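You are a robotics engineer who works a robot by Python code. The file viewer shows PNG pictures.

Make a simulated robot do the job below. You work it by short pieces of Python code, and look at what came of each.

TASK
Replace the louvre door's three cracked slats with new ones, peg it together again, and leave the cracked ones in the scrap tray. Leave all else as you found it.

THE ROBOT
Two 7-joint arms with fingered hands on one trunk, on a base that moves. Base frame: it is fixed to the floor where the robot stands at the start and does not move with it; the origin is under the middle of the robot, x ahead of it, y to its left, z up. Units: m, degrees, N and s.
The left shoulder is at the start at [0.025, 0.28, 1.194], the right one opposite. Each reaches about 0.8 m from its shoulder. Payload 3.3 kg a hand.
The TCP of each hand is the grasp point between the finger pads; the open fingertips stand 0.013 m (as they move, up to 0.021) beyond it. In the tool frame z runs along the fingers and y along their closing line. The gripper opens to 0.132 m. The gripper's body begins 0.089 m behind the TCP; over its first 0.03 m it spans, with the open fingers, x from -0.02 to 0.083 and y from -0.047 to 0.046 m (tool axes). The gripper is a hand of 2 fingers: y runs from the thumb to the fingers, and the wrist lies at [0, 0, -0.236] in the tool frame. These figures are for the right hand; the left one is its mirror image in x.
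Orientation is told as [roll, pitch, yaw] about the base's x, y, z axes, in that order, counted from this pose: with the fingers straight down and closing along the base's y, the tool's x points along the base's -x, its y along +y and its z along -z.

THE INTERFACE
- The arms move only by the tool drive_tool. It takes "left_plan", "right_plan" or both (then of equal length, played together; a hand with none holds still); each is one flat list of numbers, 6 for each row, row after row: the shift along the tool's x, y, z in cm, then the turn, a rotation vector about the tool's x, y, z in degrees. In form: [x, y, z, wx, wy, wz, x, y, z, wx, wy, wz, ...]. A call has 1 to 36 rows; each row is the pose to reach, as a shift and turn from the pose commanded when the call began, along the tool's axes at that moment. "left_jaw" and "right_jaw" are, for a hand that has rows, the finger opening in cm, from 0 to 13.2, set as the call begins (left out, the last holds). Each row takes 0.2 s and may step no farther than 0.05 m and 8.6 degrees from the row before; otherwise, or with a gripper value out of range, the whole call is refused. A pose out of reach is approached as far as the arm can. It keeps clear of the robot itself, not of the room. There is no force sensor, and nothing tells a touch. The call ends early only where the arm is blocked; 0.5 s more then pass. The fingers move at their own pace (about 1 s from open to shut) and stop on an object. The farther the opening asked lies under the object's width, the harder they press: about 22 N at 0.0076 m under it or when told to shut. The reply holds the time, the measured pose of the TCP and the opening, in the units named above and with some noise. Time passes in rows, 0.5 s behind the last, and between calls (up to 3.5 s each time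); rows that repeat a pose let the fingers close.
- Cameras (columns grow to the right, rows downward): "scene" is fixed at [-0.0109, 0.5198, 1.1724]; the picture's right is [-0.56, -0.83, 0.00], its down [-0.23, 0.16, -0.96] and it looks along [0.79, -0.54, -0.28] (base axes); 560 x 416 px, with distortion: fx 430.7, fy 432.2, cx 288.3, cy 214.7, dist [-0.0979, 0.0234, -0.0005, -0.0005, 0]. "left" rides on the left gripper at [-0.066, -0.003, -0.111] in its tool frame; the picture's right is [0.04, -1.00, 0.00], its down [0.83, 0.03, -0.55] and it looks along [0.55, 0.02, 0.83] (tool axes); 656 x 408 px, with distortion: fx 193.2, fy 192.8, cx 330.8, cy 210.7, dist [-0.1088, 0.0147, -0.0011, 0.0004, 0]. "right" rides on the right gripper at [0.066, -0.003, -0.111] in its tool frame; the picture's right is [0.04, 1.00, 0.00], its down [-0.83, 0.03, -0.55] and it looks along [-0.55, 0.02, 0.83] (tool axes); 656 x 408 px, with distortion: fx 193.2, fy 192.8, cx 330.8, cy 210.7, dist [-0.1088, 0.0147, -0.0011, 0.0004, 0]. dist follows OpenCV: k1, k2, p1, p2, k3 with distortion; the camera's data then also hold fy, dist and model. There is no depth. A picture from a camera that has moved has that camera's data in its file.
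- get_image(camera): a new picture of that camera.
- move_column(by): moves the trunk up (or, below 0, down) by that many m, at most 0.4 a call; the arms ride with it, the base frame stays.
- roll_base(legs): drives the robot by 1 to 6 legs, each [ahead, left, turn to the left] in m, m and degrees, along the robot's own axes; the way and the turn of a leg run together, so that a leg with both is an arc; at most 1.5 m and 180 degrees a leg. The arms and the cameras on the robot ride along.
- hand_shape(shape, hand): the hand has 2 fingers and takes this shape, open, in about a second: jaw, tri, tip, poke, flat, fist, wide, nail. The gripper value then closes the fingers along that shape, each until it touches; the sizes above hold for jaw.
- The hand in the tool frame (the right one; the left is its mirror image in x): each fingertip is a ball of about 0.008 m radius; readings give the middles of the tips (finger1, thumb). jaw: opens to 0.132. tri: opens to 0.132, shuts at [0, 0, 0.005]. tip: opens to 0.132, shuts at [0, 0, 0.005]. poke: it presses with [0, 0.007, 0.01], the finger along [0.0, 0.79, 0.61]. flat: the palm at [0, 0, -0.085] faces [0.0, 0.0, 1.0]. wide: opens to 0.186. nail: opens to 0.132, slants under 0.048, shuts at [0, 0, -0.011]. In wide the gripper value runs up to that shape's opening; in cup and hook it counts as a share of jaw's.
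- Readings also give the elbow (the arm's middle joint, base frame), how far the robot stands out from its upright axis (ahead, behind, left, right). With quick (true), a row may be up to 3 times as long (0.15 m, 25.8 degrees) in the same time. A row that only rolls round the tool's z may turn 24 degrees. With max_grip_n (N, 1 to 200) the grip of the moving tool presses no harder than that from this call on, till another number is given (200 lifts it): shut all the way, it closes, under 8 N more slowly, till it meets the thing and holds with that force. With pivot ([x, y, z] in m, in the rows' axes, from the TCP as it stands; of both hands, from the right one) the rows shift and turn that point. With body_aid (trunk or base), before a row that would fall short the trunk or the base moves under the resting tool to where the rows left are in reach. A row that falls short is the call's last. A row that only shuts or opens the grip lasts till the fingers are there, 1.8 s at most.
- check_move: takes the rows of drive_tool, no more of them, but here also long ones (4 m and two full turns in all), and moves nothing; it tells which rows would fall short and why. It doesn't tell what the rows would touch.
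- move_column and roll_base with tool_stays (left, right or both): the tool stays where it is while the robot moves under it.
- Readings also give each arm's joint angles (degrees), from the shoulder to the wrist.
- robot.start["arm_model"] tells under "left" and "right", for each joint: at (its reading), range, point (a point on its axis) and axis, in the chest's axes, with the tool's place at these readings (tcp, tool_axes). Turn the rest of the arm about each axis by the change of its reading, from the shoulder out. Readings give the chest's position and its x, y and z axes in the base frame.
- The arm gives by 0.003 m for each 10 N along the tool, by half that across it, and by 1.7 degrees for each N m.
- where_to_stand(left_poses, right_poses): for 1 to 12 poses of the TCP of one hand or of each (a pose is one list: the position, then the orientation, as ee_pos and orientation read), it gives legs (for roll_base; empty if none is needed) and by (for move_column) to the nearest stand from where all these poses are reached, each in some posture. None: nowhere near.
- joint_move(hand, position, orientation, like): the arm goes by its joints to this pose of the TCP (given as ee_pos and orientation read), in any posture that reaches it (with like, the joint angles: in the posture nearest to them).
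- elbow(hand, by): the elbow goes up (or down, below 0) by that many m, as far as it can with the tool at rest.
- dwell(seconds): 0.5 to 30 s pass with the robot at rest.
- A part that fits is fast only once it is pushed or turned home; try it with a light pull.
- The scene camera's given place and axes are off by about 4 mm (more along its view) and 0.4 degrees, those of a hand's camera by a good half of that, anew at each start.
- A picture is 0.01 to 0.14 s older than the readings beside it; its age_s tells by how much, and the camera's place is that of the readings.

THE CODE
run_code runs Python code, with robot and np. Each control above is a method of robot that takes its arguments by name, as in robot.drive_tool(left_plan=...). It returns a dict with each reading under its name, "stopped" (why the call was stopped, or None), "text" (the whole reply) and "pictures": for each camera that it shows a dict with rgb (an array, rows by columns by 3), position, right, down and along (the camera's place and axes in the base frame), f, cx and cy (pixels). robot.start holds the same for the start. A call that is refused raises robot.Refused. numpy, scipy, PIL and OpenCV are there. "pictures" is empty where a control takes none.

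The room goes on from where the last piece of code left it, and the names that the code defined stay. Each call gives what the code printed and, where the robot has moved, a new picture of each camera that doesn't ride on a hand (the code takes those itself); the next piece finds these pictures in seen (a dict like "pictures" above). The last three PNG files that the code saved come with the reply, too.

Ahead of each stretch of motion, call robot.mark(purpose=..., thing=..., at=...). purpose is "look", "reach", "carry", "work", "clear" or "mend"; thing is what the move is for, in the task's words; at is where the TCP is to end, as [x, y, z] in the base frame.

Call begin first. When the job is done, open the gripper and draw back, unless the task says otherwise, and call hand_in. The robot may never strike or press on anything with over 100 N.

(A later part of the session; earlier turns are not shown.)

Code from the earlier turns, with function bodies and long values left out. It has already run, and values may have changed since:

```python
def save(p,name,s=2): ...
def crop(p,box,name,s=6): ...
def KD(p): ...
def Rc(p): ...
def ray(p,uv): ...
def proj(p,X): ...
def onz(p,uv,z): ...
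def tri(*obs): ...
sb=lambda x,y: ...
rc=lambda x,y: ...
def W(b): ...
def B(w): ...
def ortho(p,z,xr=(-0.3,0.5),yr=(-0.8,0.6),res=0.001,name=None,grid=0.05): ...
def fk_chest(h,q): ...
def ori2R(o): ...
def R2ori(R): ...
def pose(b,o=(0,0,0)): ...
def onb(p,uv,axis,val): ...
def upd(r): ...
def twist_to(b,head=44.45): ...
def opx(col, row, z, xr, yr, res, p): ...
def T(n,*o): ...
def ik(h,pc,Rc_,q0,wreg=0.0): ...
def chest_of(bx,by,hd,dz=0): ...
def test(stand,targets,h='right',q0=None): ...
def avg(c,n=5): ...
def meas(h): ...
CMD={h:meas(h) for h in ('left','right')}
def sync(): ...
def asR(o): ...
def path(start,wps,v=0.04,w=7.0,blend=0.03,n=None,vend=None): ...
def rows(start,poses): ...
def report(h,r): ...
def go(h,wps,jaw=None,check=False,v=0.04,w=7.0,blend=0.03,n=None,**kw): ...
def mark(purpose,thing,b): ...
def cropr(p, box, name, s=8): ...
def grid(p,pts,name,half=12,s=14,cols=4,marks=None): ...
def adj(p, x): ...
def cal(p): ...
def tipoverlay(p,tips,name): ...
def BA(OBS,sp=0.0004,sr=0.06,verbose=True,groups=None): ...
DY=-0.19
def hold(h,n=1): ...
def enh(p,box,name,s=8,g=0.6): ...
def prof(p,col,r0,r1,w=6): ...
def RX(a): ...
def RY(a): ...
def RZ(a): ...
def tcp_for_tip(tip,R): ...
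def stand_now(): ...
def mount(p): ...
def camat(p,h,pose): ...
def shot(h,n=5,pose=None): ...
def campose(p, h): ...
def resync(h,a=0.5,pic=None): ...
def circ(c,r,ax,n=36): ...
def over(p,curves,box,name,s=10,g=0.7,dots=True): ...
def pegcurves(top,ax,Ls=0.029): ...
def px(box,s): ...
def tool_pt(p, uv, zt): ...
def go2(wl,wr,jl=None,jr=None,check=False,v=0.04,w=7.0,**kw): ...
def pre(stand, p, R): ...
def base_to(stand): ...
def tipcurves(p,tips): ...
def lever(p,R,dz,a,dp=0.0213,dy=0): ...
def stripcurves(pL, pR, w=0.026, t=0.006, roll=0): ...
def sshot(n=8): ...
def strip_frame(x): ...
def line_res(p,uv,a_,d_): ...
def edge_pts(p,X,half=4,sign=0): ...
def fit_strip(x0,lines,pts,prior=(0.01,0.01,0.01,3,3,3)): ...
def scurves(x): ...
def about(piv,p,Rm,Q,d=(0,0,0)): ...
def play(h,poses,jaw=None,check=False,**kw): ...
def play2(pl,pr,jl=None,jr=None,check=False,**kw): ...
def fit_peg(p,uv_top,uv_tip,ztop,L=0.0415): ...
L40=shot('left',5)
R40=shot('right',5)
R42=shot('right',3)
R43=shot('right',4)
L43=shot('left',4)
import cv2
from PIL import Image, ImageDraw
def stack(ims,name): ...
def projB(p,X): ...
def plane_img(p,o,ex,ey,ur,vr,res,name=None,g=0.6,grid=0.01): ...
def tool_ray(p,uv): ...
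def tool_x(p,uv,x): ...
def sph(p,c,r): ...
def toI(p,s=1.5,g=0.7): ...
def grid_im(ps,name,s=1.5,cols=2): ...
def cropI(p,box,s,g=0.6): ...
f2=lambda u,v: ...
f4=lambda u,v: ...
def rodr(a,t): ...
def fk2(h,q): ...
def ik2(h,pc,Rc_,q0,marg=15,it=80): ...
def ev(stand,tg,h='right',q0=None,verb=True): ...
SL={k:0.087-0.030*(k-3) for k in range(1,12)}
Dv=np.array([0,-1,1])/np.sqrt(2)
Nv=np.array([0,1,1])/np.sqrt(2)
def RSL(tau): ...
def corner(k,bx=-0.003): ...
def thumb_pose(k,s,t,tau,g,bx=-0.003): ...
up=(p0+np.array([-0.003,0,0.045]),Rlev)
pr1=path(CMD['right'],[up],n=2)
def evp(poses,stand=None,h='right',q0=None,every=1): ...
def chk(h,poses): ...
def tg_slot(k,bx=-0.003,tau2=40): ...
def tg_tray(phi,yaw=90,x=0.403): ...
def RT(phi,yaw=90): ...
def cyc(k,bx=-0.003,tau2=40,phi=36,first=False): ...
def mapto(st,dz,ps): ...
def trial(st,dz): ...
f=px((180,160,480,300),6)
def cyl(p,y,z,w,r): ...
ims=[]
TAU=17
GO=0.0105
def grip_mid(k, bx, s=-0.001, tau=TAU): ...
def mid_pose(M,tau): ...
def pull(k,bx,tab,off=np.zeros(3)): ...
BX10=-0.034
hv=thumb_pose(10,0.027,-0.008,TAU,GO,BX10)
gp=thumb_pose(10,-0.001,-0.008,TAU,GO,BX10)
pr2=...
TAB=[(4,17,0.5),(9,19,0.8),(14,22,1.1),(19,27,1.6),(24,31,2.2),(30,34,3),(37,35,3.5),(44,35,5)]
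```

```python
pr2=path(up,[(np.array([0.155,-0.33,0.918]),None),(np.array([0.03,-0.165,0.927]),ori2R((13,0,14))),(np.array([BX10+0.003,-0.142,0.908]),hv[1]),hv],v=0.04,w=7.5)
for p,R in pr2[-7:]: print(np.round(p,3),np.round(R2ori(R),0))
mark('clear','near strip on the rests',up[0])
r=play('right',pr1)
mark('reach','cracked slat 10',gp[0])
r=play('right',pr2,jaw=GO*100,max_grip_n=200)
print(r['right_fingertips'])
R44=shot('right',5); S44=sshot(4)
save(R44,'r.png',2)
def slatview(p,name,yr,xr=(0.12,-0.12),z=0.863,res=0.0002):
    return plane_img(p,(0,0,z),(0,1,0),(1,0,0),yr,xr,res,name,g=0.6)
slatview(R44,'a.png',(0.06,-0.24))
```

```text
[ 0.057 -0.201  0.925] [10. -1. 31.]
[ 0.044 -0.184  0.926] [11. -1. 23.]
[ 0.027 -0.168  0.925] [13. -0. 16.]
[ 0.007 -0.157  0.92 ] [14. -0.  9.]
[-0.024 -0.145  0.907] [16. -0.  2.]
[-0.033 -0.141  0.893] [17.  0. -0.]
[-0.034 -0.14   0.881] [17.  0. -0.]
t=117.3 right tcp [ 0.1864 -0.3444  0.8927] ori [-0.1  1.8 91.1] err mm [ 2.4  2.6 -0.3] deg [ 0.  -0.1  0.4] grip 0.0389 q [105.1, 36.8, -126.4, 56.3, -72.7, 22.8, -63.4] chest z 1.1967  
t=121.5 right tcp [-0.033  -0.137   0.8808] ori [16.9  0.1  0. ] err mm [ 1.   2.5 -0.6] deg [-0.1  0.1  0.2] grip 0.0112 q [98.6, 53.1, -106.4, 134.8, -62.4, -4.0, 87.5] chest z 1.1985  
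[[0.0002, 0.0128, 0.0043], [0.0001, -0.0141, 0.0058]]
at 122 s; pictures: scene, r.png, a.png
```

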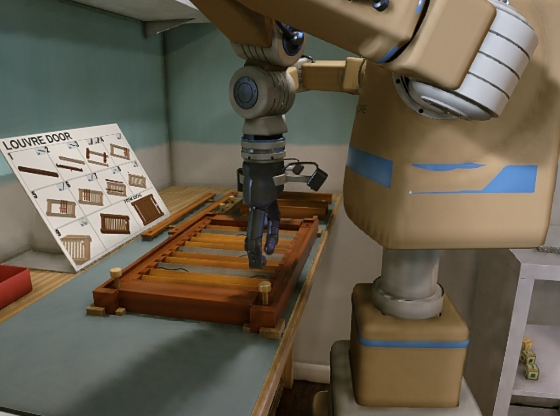

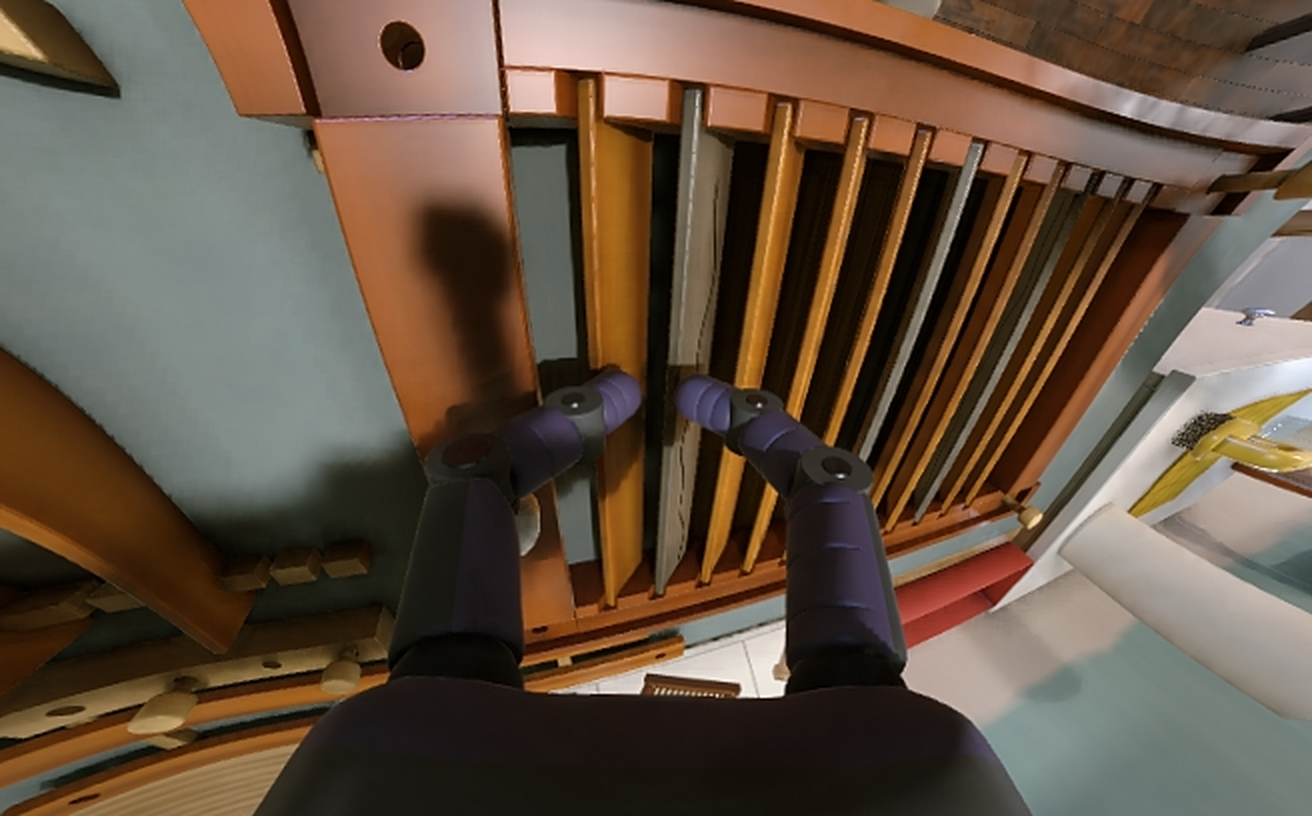

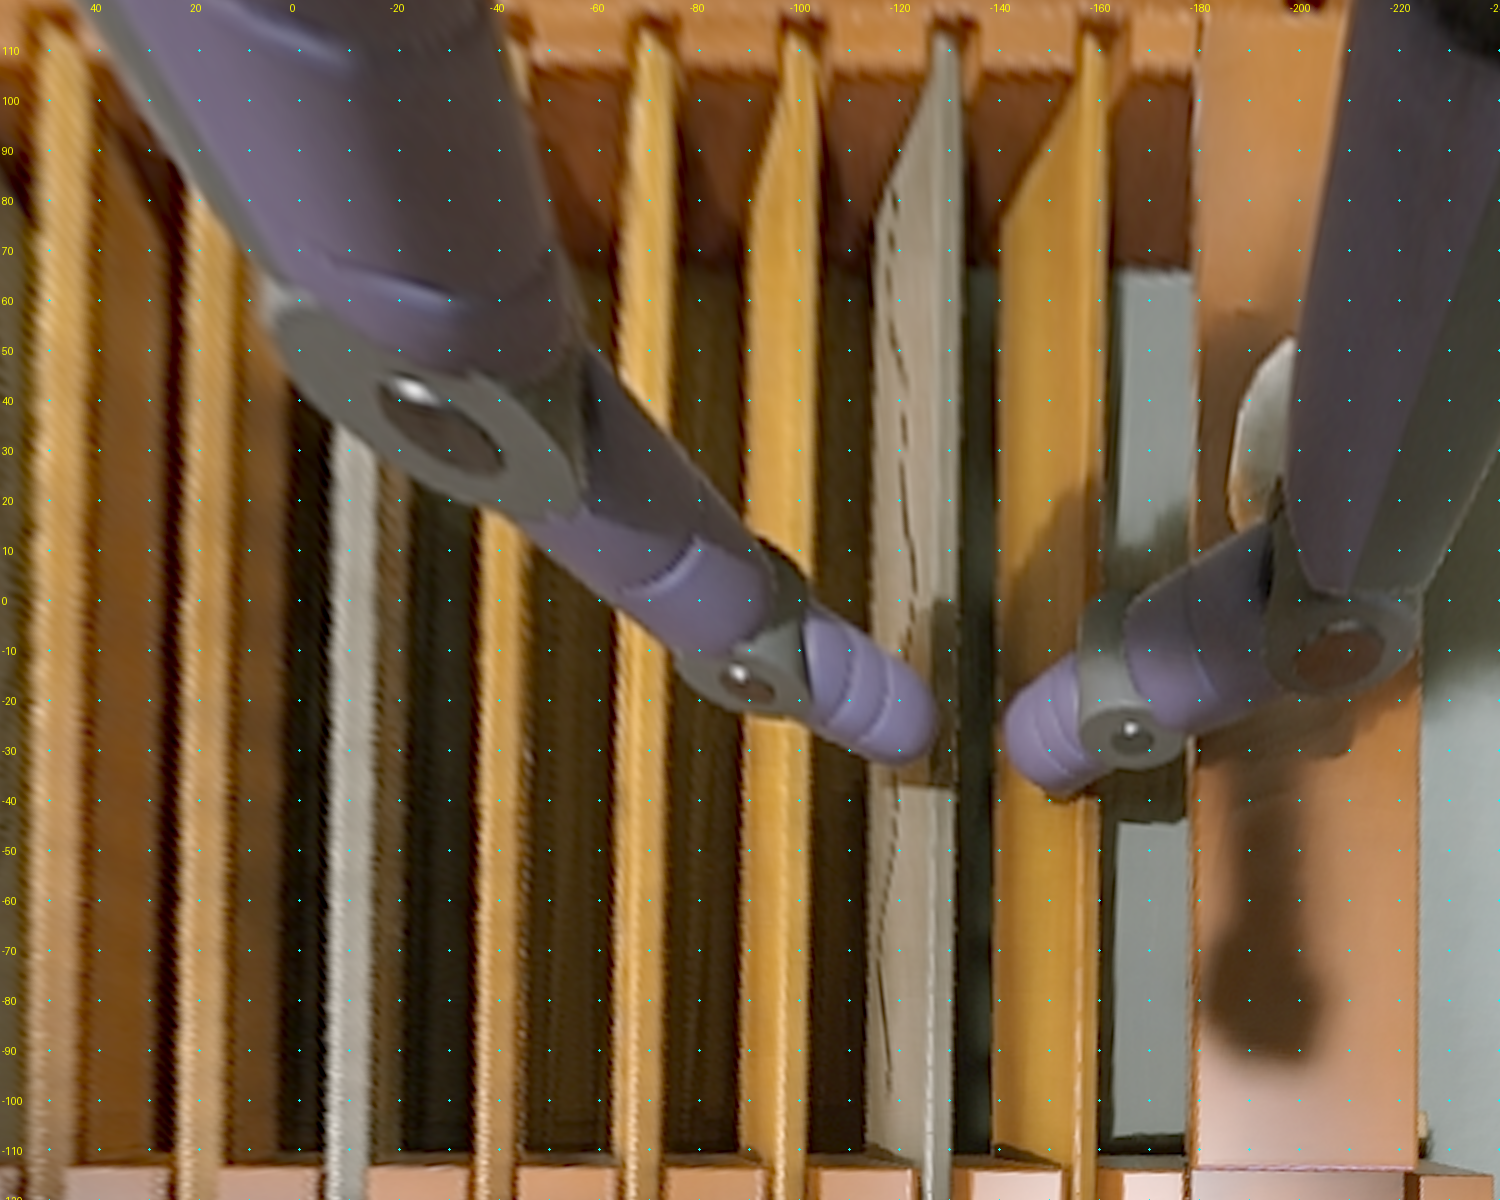

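```python
def profile(p,bxs,yr,z=0.863,res=0.0001):
    ys=np.arange(yr[0],yr[1],res); acc=0
    for bx in bxs:
        X=np.c_[np.full_like(ys,bx),ys+np.radians(DY)*(bx+0.003),np.full_like(ys,z)]
        uv=projB(p,X).astype(np.float32)
        acc=acc+cv2.remap(np.asarray(p['rgb']).astype(np.float32),uv[None,:,0],uv[None,:,1],cv2.INTER_CUBIC)[0]
    return ys,acc/len(bxs)
def YU(k): return -0.0035-0.030*(k-6)
def show_prof(p,bxs,yr,name,ks,res=0.0001):
    ys,pf=profile(p,bxs,yr,res=res); cam=B(np.array(p['position']))
    im=(np.clip(pf/255,0,1)**0.6*255).astype(np.uint8)[::-1]
    I=Image.fromarray(np.repeat(im[None],160,0)); d=ImageDraw.Draw(I)
    for k in ks:
        for (y,z),col in (((YU(k),0.863),(0,255,255)),((YU(k)-0.00354,0.85946),(255,0,255)),((YU(k)+0.0226,0.8404),(0,255,0))):
            yy=cam[1]+(y-cam[1])*(cam[2]-0.863)/(cam[2]-z); x=(yr[1]-yy)/res
            d.line((x,0,x,40),fill=col); d.line((x,120,x,160),fill=col)
    if name: I.save(name)
    return I
pm=(CMD['right'][0]+np.array([0.001,0.0028,-0.0003]),CMD['right'][1])
R44m=camat(R44['raw'],'right',pm); R44m['tcp']=pm
stack([show_prof(R44m,np.arange(-0.1,-0.05,0.002),(-0.185,0.0),None,range(5,12)),show_prof(R44m,np.arange(-0.1,-0.05,0.002),(-0.02,0.165),None,range(1,8)),
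       show_prof(R44m,np.arange(0.03,0.065,0.002),(-0.185,0.0),None,range(5,12))],'a.png')
plane_img(R44m,(0,0,0.8645),(0,1,0),(1,0,0),(-0.08,-0.21),(-0.10,-0.155),0.00008,'b.png',grid=0.005)
cs=[sph(R44m,pm[0]+pm[1]@np.array(t),0.008) for t in ((0,0.0133,0.005),(0,-0.0143,0.005))]
over(R44m,cs,(280,170,400,230),'c.png',s=12,g=0.6)
```

```text
at 122 s; pictures: a.png, b.png, c.png
```

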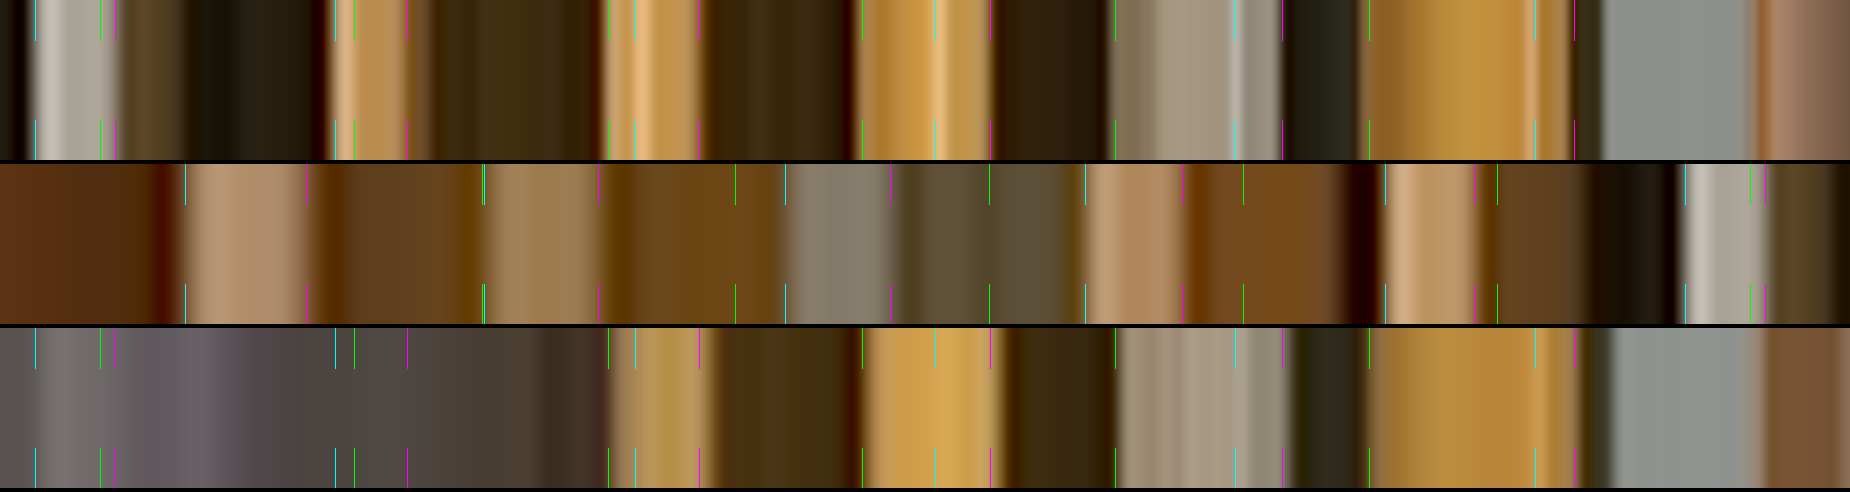

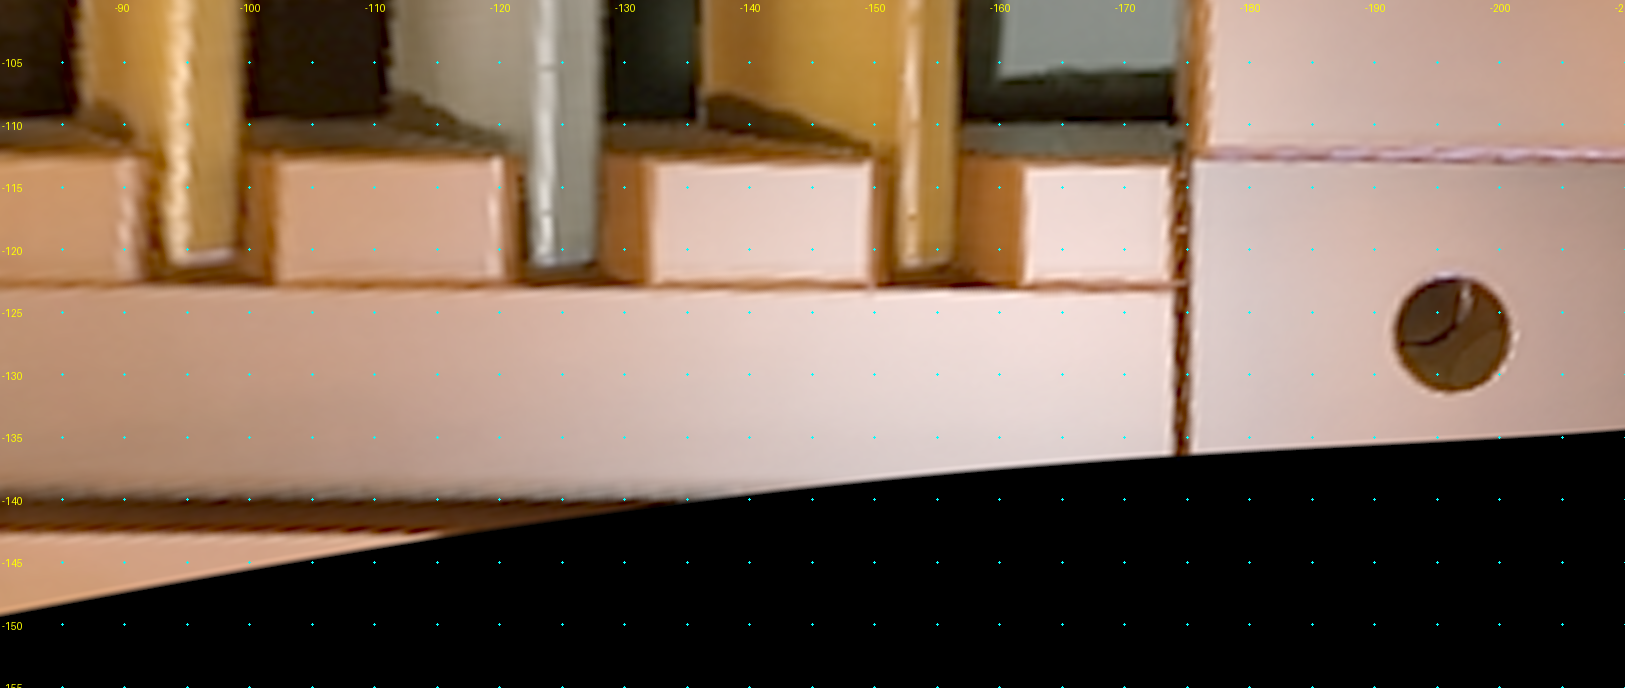

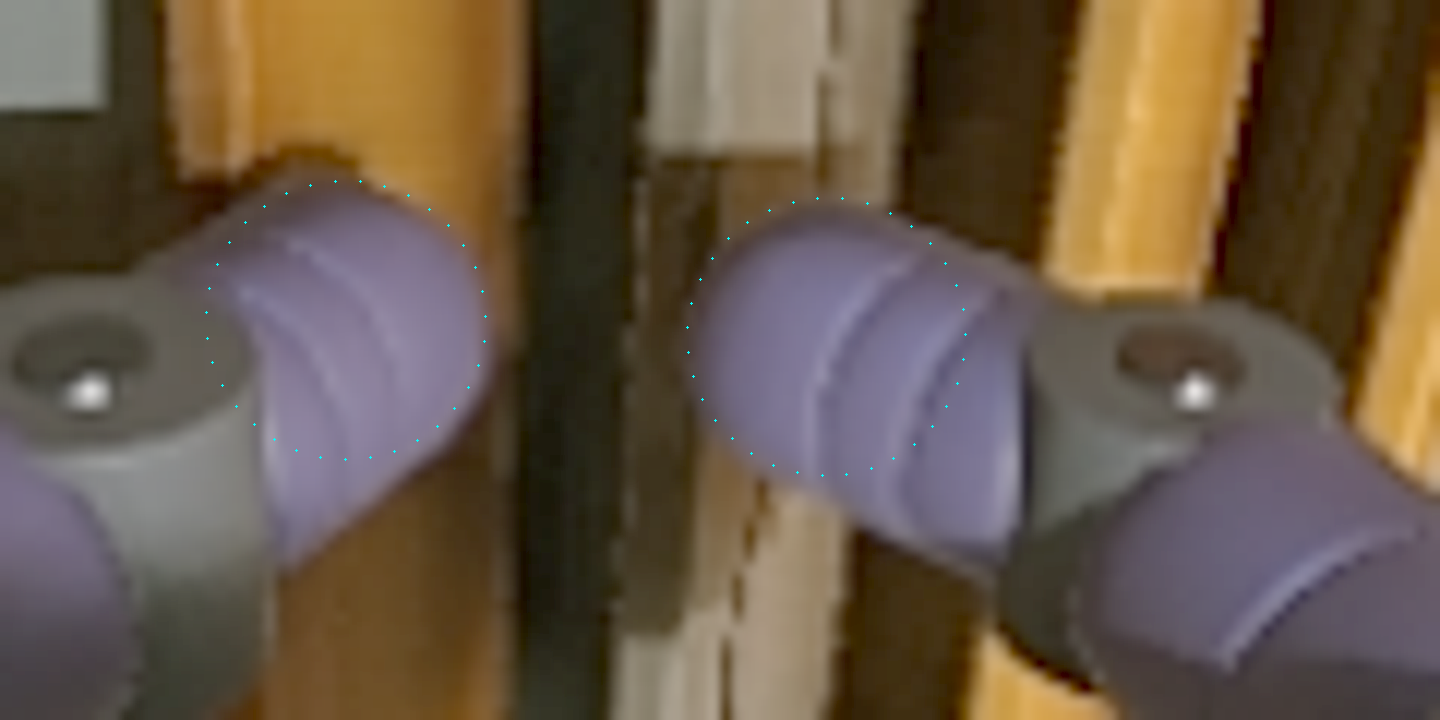

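```python
cp=campose(R44['raw'],'right'); print(cp[0],R2ori(cp[1]),pm[0])
CMD['right']=pm
ps=[thumb_pose(10,s,-0.0075,TAU,GO,BX10) for s in (0.020,0.012,0.005,0.001,-0.001)]
r=play('right',ps)
print(r['right_fingertips'])
R45=shot('right',5); S45=sshot(4)
cp=campose(R45['raw'],'right'); print(cp[0]-CMD['right'][0])
save(R45,'r.png',2)
stack([show_prof(R45,np.arange(-0.1,-0.06,0.002),(-0.185,0.0),None,range(5,12)),show_prof(R45,np.arange(0.03,0.065,0.002),(-0.185,0.0),None,range(5,12))],'a.png')
enh(R45,(250,150,430,260),'c.png',s=9,g=0.6)
```

```text
[-0.0325 -0.1377  0.8824] [16.9017  0.0061  0.0897] [-0.033  -0.1367  0.8811]
t=122.9 right tcp [-0.0345 -0.1215  0.8643] ori [16.8  0.1  0.1] err mm [-0.5 -2.2  2.3] deg [-0.2  0.1  0.2] grip 0.0112 q [95.0, 48.8, -106.9, 132.8, -61.0, -7.9, 88.5] chest z 1.1986  
[[0.0002, 0.0128, 0.0043], [0.0001, -0.0141, 0.0058]]
[ 0.0004 -0.0022  0.0028]
at 123 s; pictures: scene, r.png, a.png, c.png
```

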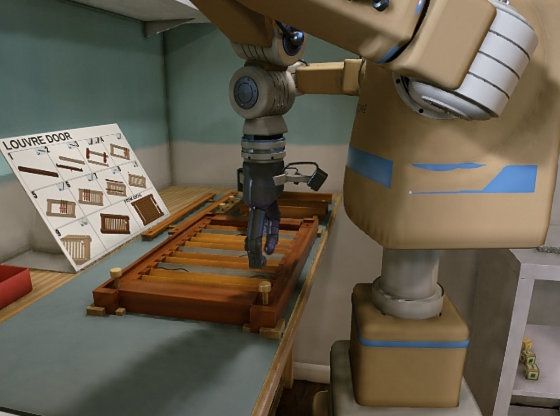

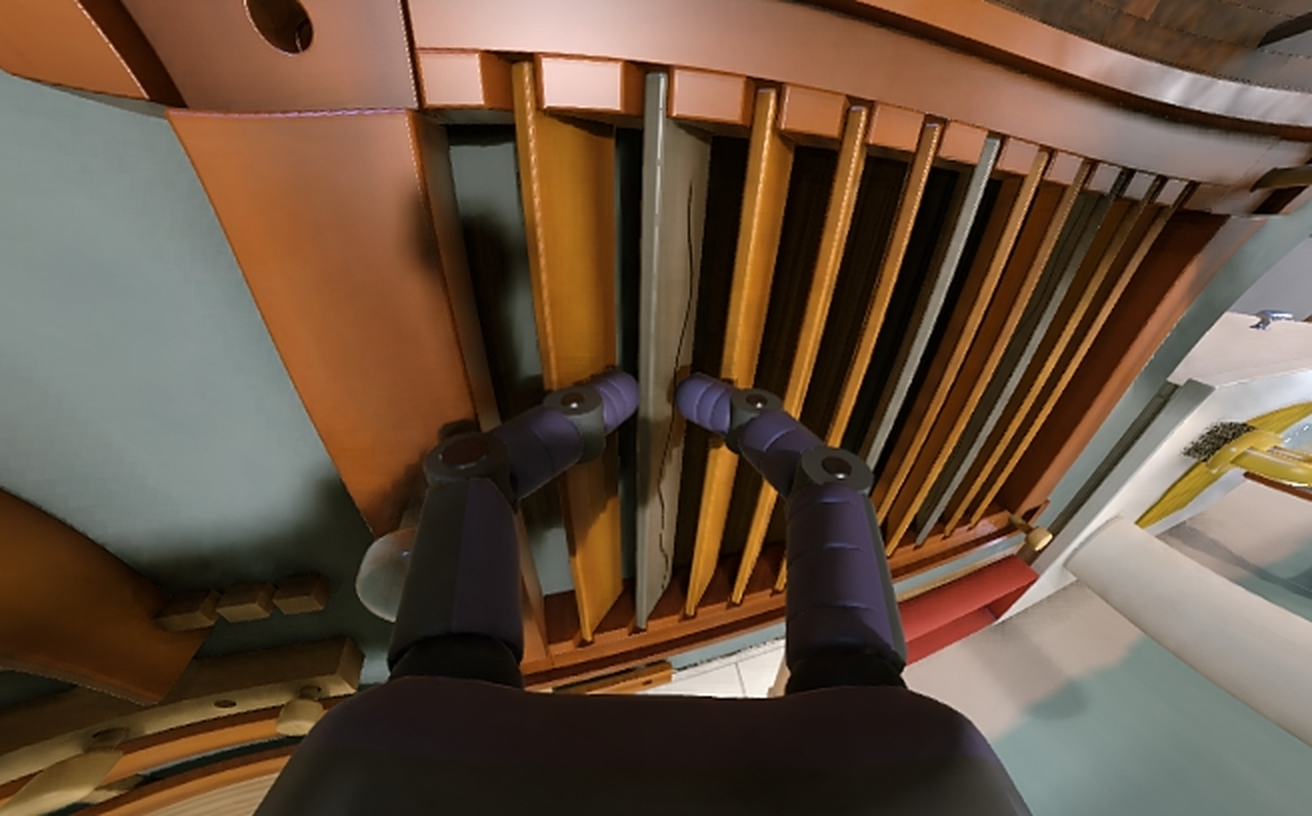

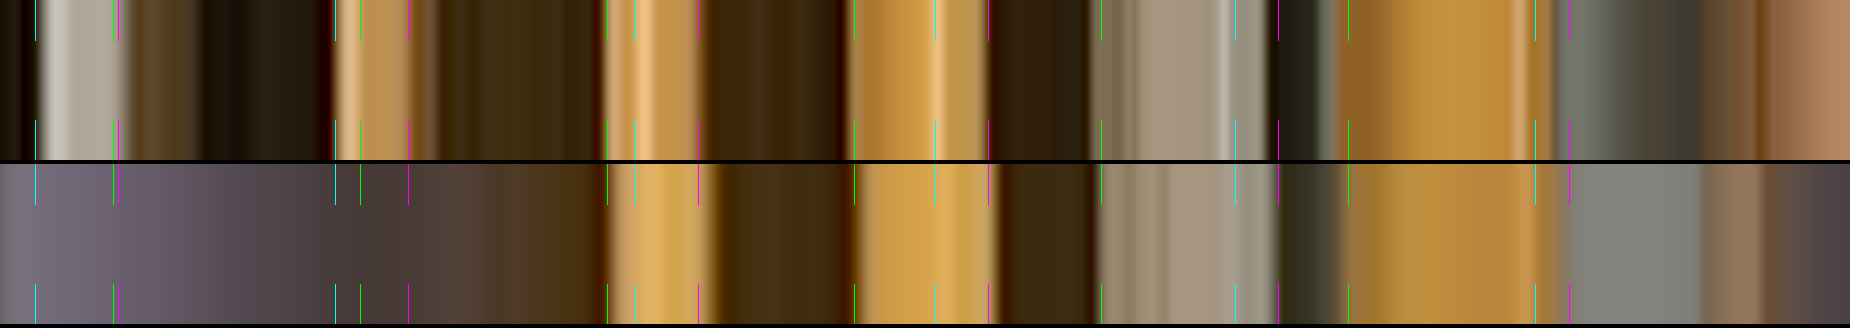

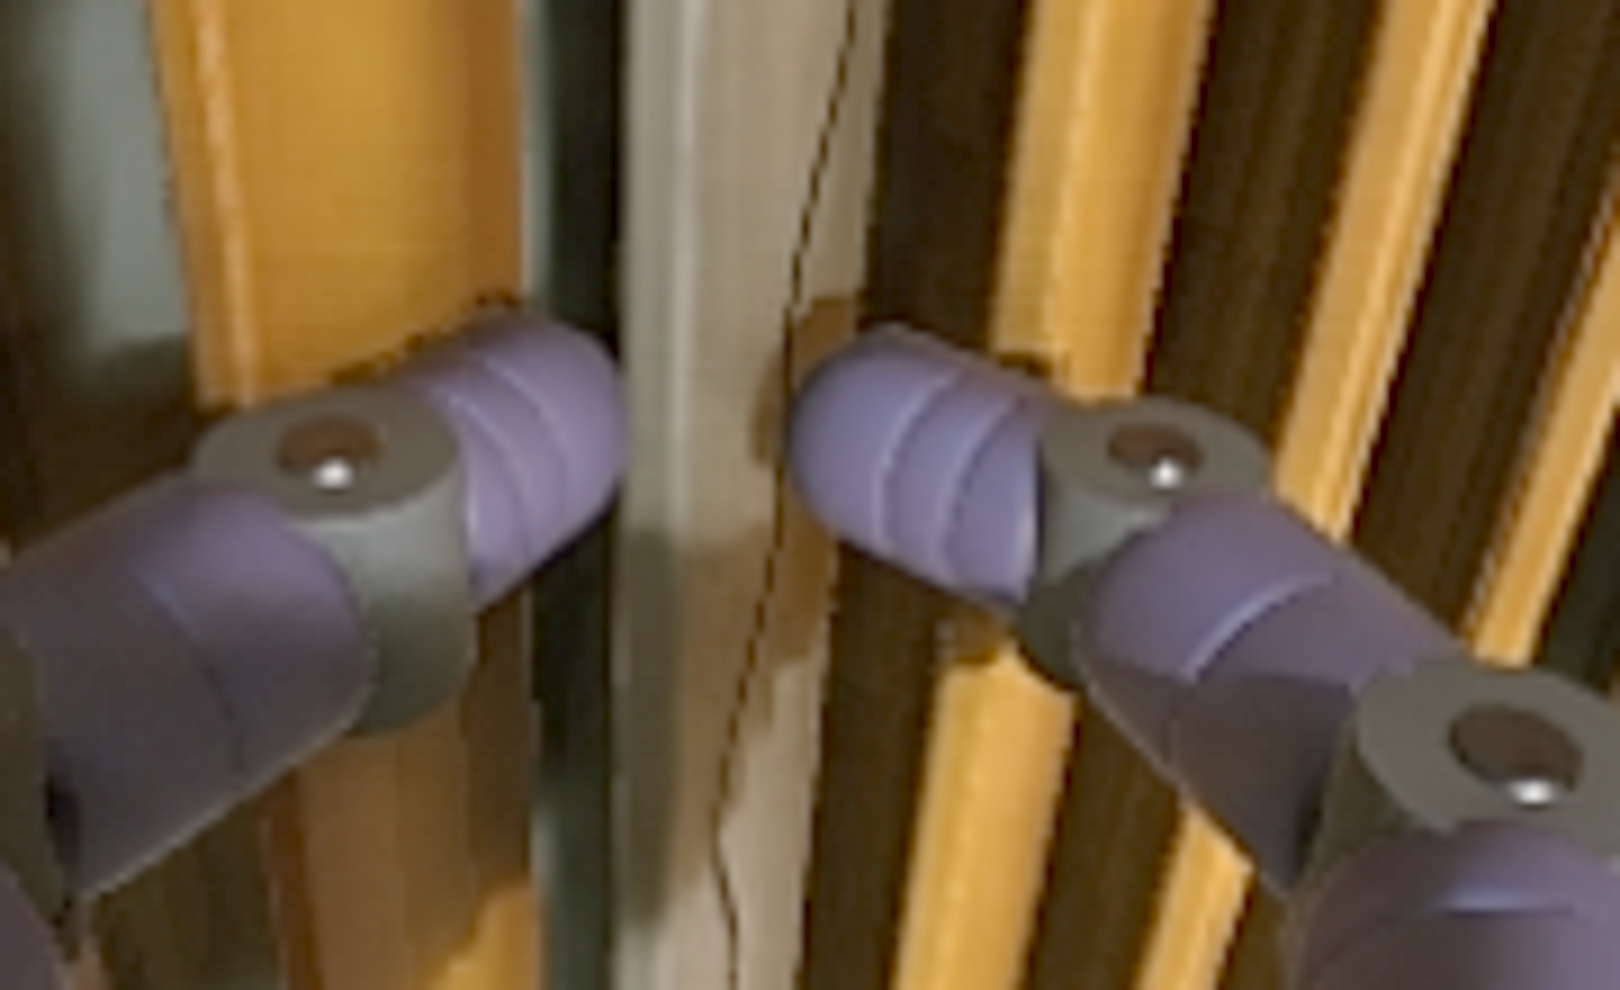

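```python
p1=thumb_pose(10,-0.0028,-0.0075,TAU,GO,BX10)
r=play('right',[p1]*4,jaw=0,max_grip_n=6)
print(r['right_fingertips'])
R46=shot('right',5)
cp=campose(R46['raw'],'right'); print(cp[0]-CMD['right'][0])
stack([show_prof(R46,np.arange(-0.1,-0.06,0.002),(-0.185,0.0),None,range(5,12)),show_prof(R46,np.arange(0.03,0.065,0.002),(-0.185,0.0),None,range(5,12))],'a.png')
enh(R46,(250,150,430,260),'c.png',s=9,g=0.6)
enh(R46,(250,20,430,90),'b.png',s=9,g=0.6)
```

```text
t=123.9 right tcp [-0.0346 -0.1203  0.8628] ori [16.7  0.   0. ] err mm [-0.6 -2.2  2.1] deg [-0.3  0.   0.2] grip 0.0066 q [94.7, 48.4, -107.0, 132.6, -60.9, -8.2, 88.6] chest z 1.1985  
[[0.0003, 0.0076, 0.0041], [0.0005, -0.0144, 0.0042]]
[ 0.0006 -0.0022  0.0024]
at 124 s; pictures: scene, a.png, c.png, b.png
```

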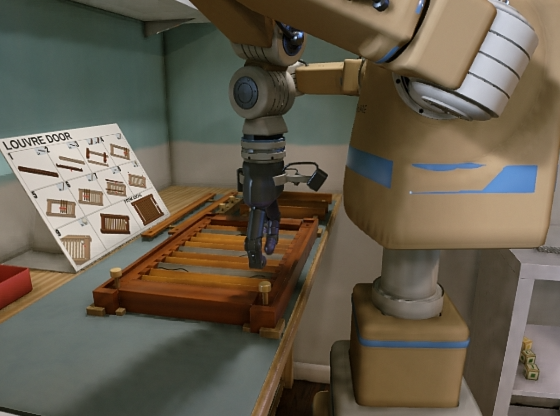

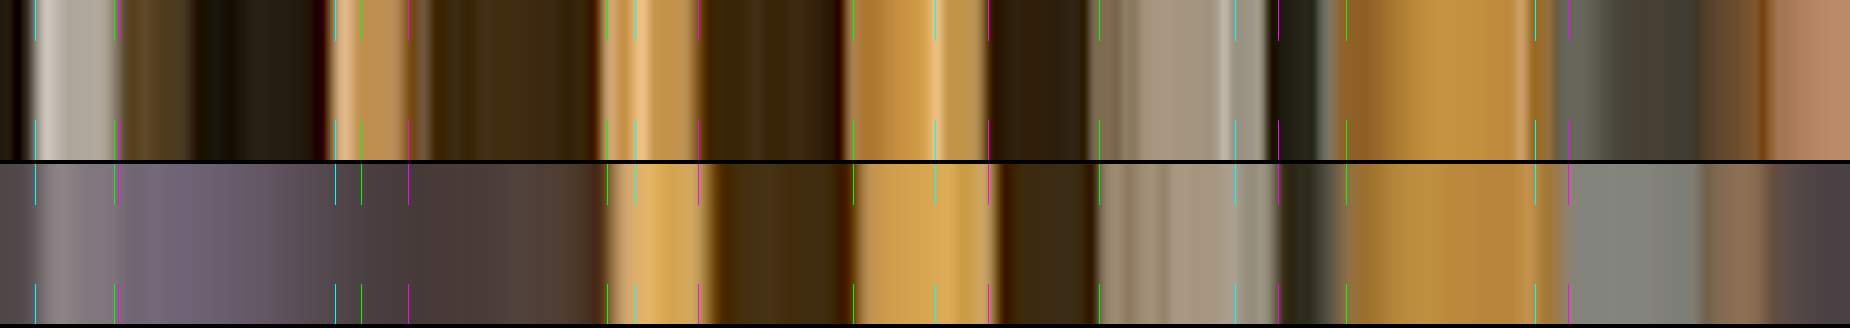

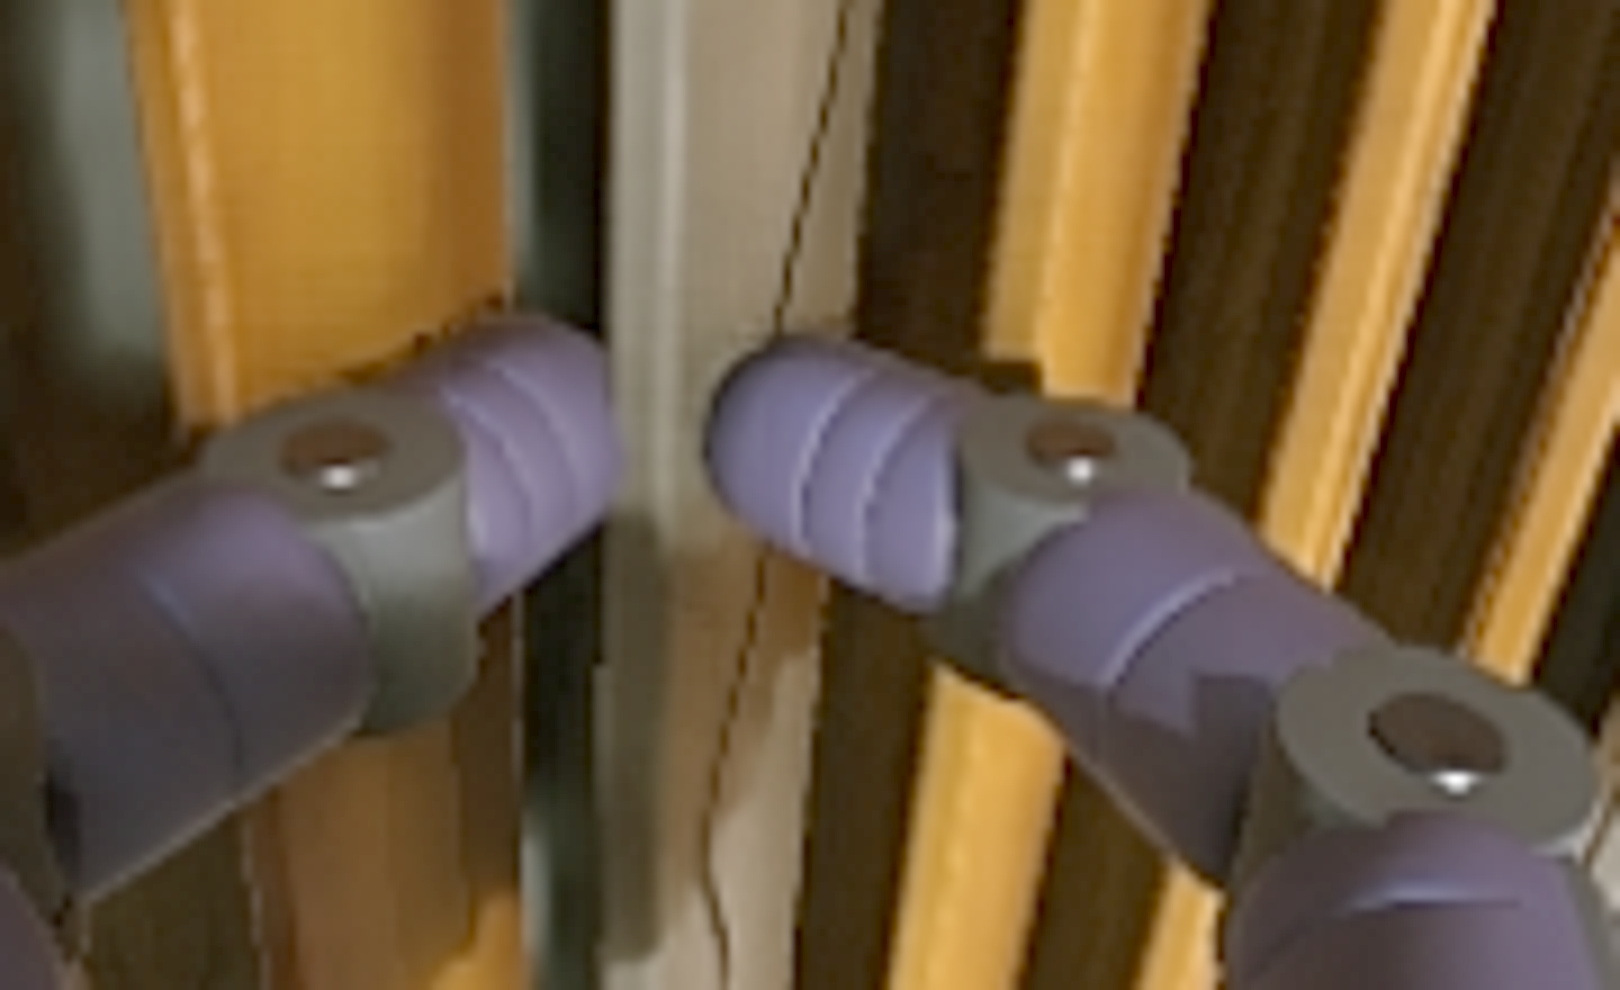

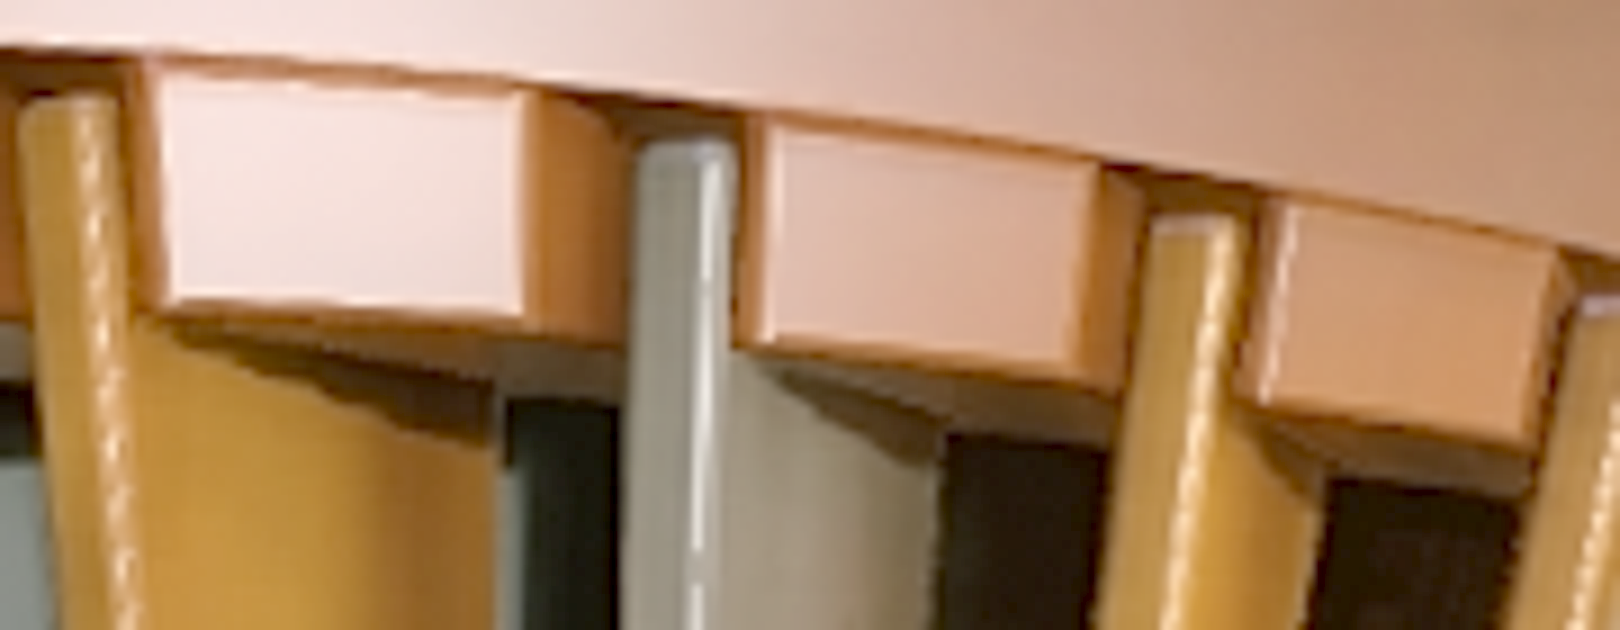

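```python
def pull_rel(start,Mt,tab):
    p,R=start; M=p+R@Mt; out=[]
    for u,tau,b in tab:
        Rn=RSL(tau); out.append((M+u*1e-3*Dv+b*1e-3*Nv-Rn@Mt,Rn))
    return out
G0=CMD['right']; Mt=np.array([0,-0.0034,0.0042])
mark('work','cracked slat 10 out of its slots',pull_rel(G0,Mt,[(44,35,5)])[0][0])
r=play('right',pull_rel(G0,Mt,[(4,17,0.3),(9,19,0.6),(14,22,0.9)]))
print(r['right_fingertips'])
R47=shot('right',5); S47=sshot(4)
cp=campose(R47['raw'],'right'); print(cp[0]-CMD['right'][0])
save(R47,'r.png',2)
stack([show_prof(R47,np.arange(-0.1,-0.06,0.002),(-0.185,0.0),None,range(5,12)),show_prof(R47,np.arange(0.03,0.065,0.002),(-0.185,0.0),None,range(5,12))],'a.png')
enh(R47,(250,150,430,260),'c.png',s=9,g=0.6)
```

```text
t=124.9 right tcp [-0.0333 -0.1301  0.8725] ori [22.   0.   0.1] err mm [ 0.6 -2.3  1.1] deg [-0.   0.   0.3] grip 0.0052 q [94.0, 57.0, -105.9, 133.5, -57.0, -5.5, 80.8] chest z 1.1985  
[[0.0005, 0.006, 0.0035], [0.0001, -0.0141, 0.0052]]
[-0.0001 -0.0024  0.0006]
at 125 s; pictures: scene, r.png, a.png, c.png
```

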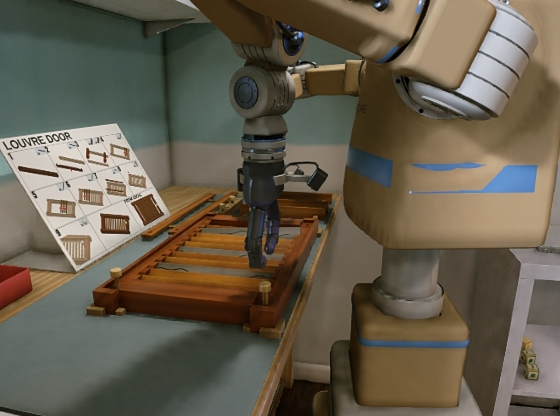

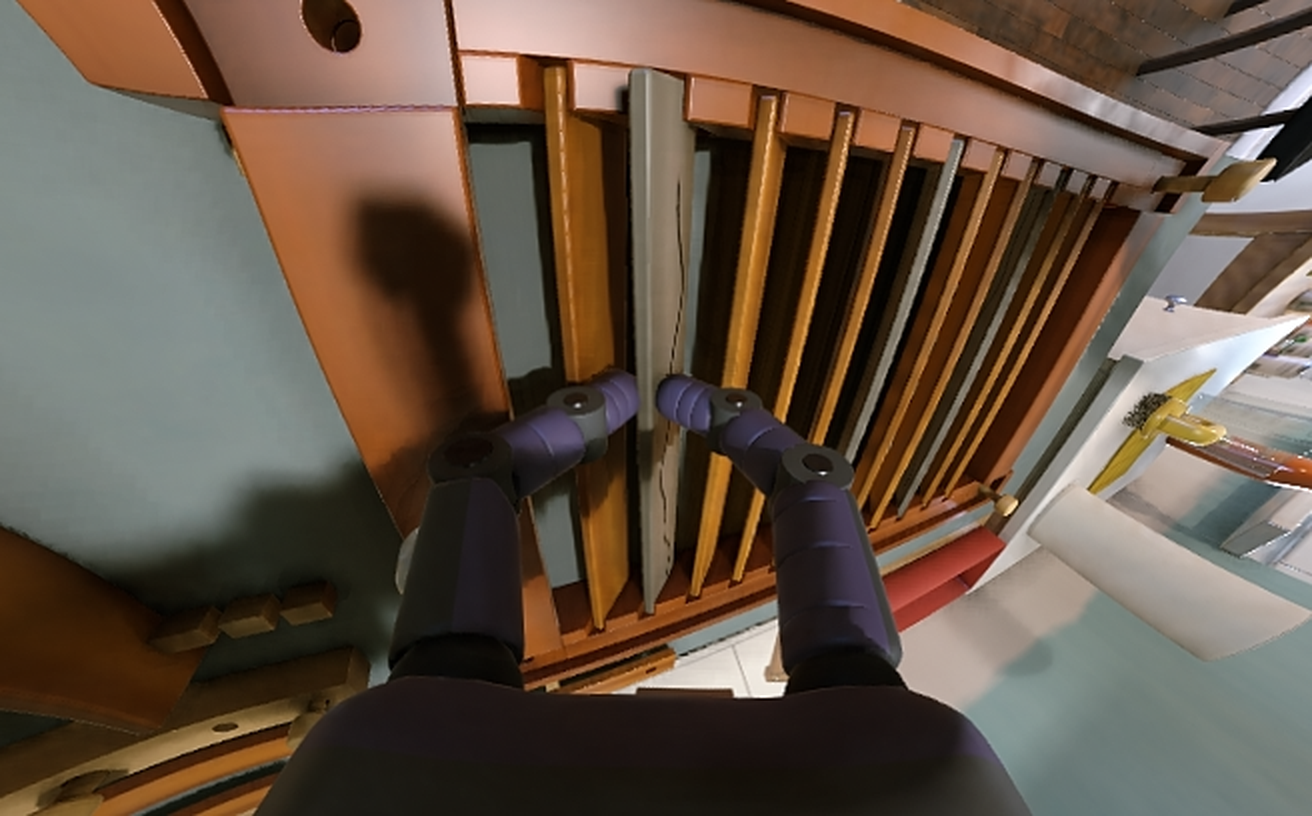

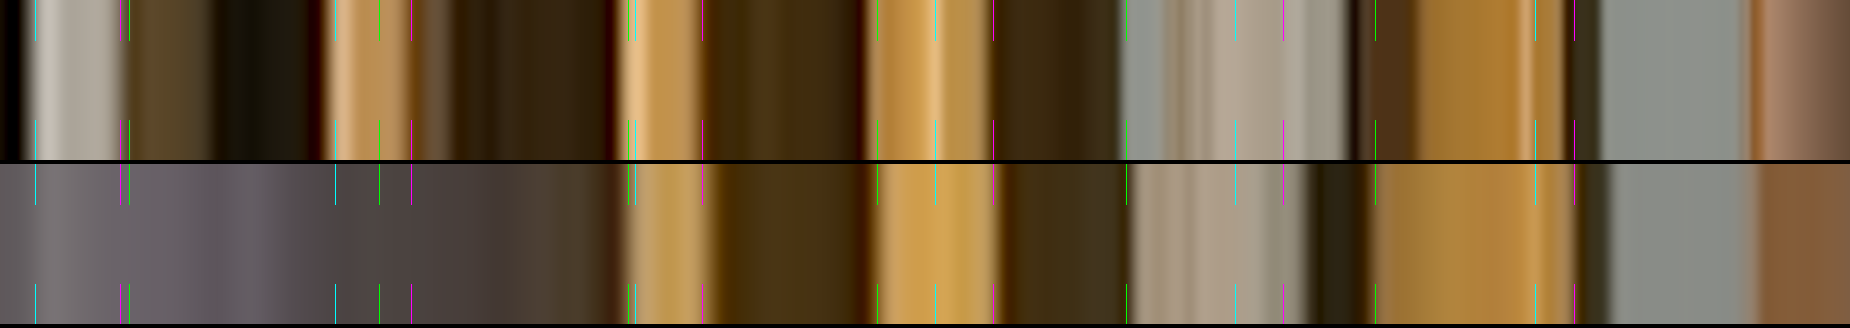

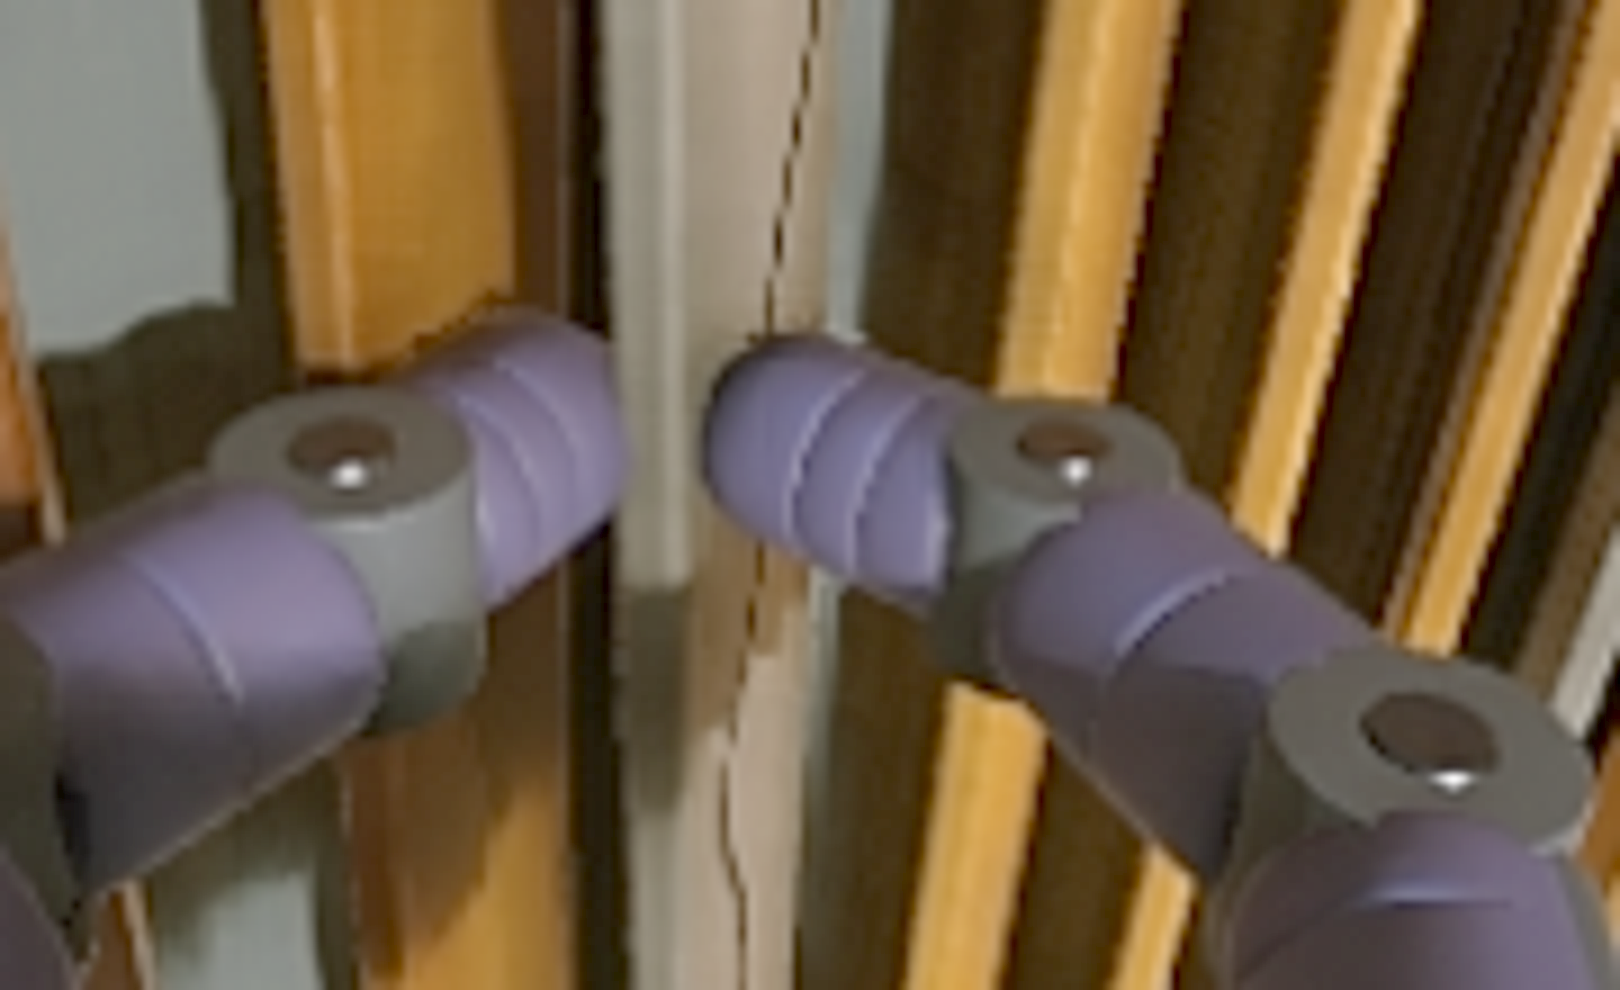

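```python
r=play('right',pull_rel(G0,Mt,[(19,27,1.6),(24,33,2.2),(29,38,2.6),(35,42,2.8)]))
print(r['right_fingertips'])
R48=shot('right',5); S48=sshot(4)
cp=campose(R48['raw'],'right'); print(cp[0]-CMD['right'][0])
save(R48,'r.png',2)
enh(S48,(170,190,340,290),'s.png',s=8,g=0.7)
enh(R48,(250,150,430,330),'c.png',s=7,g=0.6)
```

```text
t=126.5 right tcp [-0.033  -0.1446  0.8871] ori [42.   0.  -0.1] err mm [ 0.9 -1.5 -0.7] deg [-0.   0.   0.1] grip 0.0053 q [85.2, 77.5, -105.2, 129.1, -39.0, 9.1, 56.2] chest z 1.1982  
[[0.0005, 0.006, 0.0035], [0.0004, -0.0133, 0.0044]]
[-0.0001 -0.0023  0.0022]
at 126 s; pictures: scene, r.png, s.png, c.png
```

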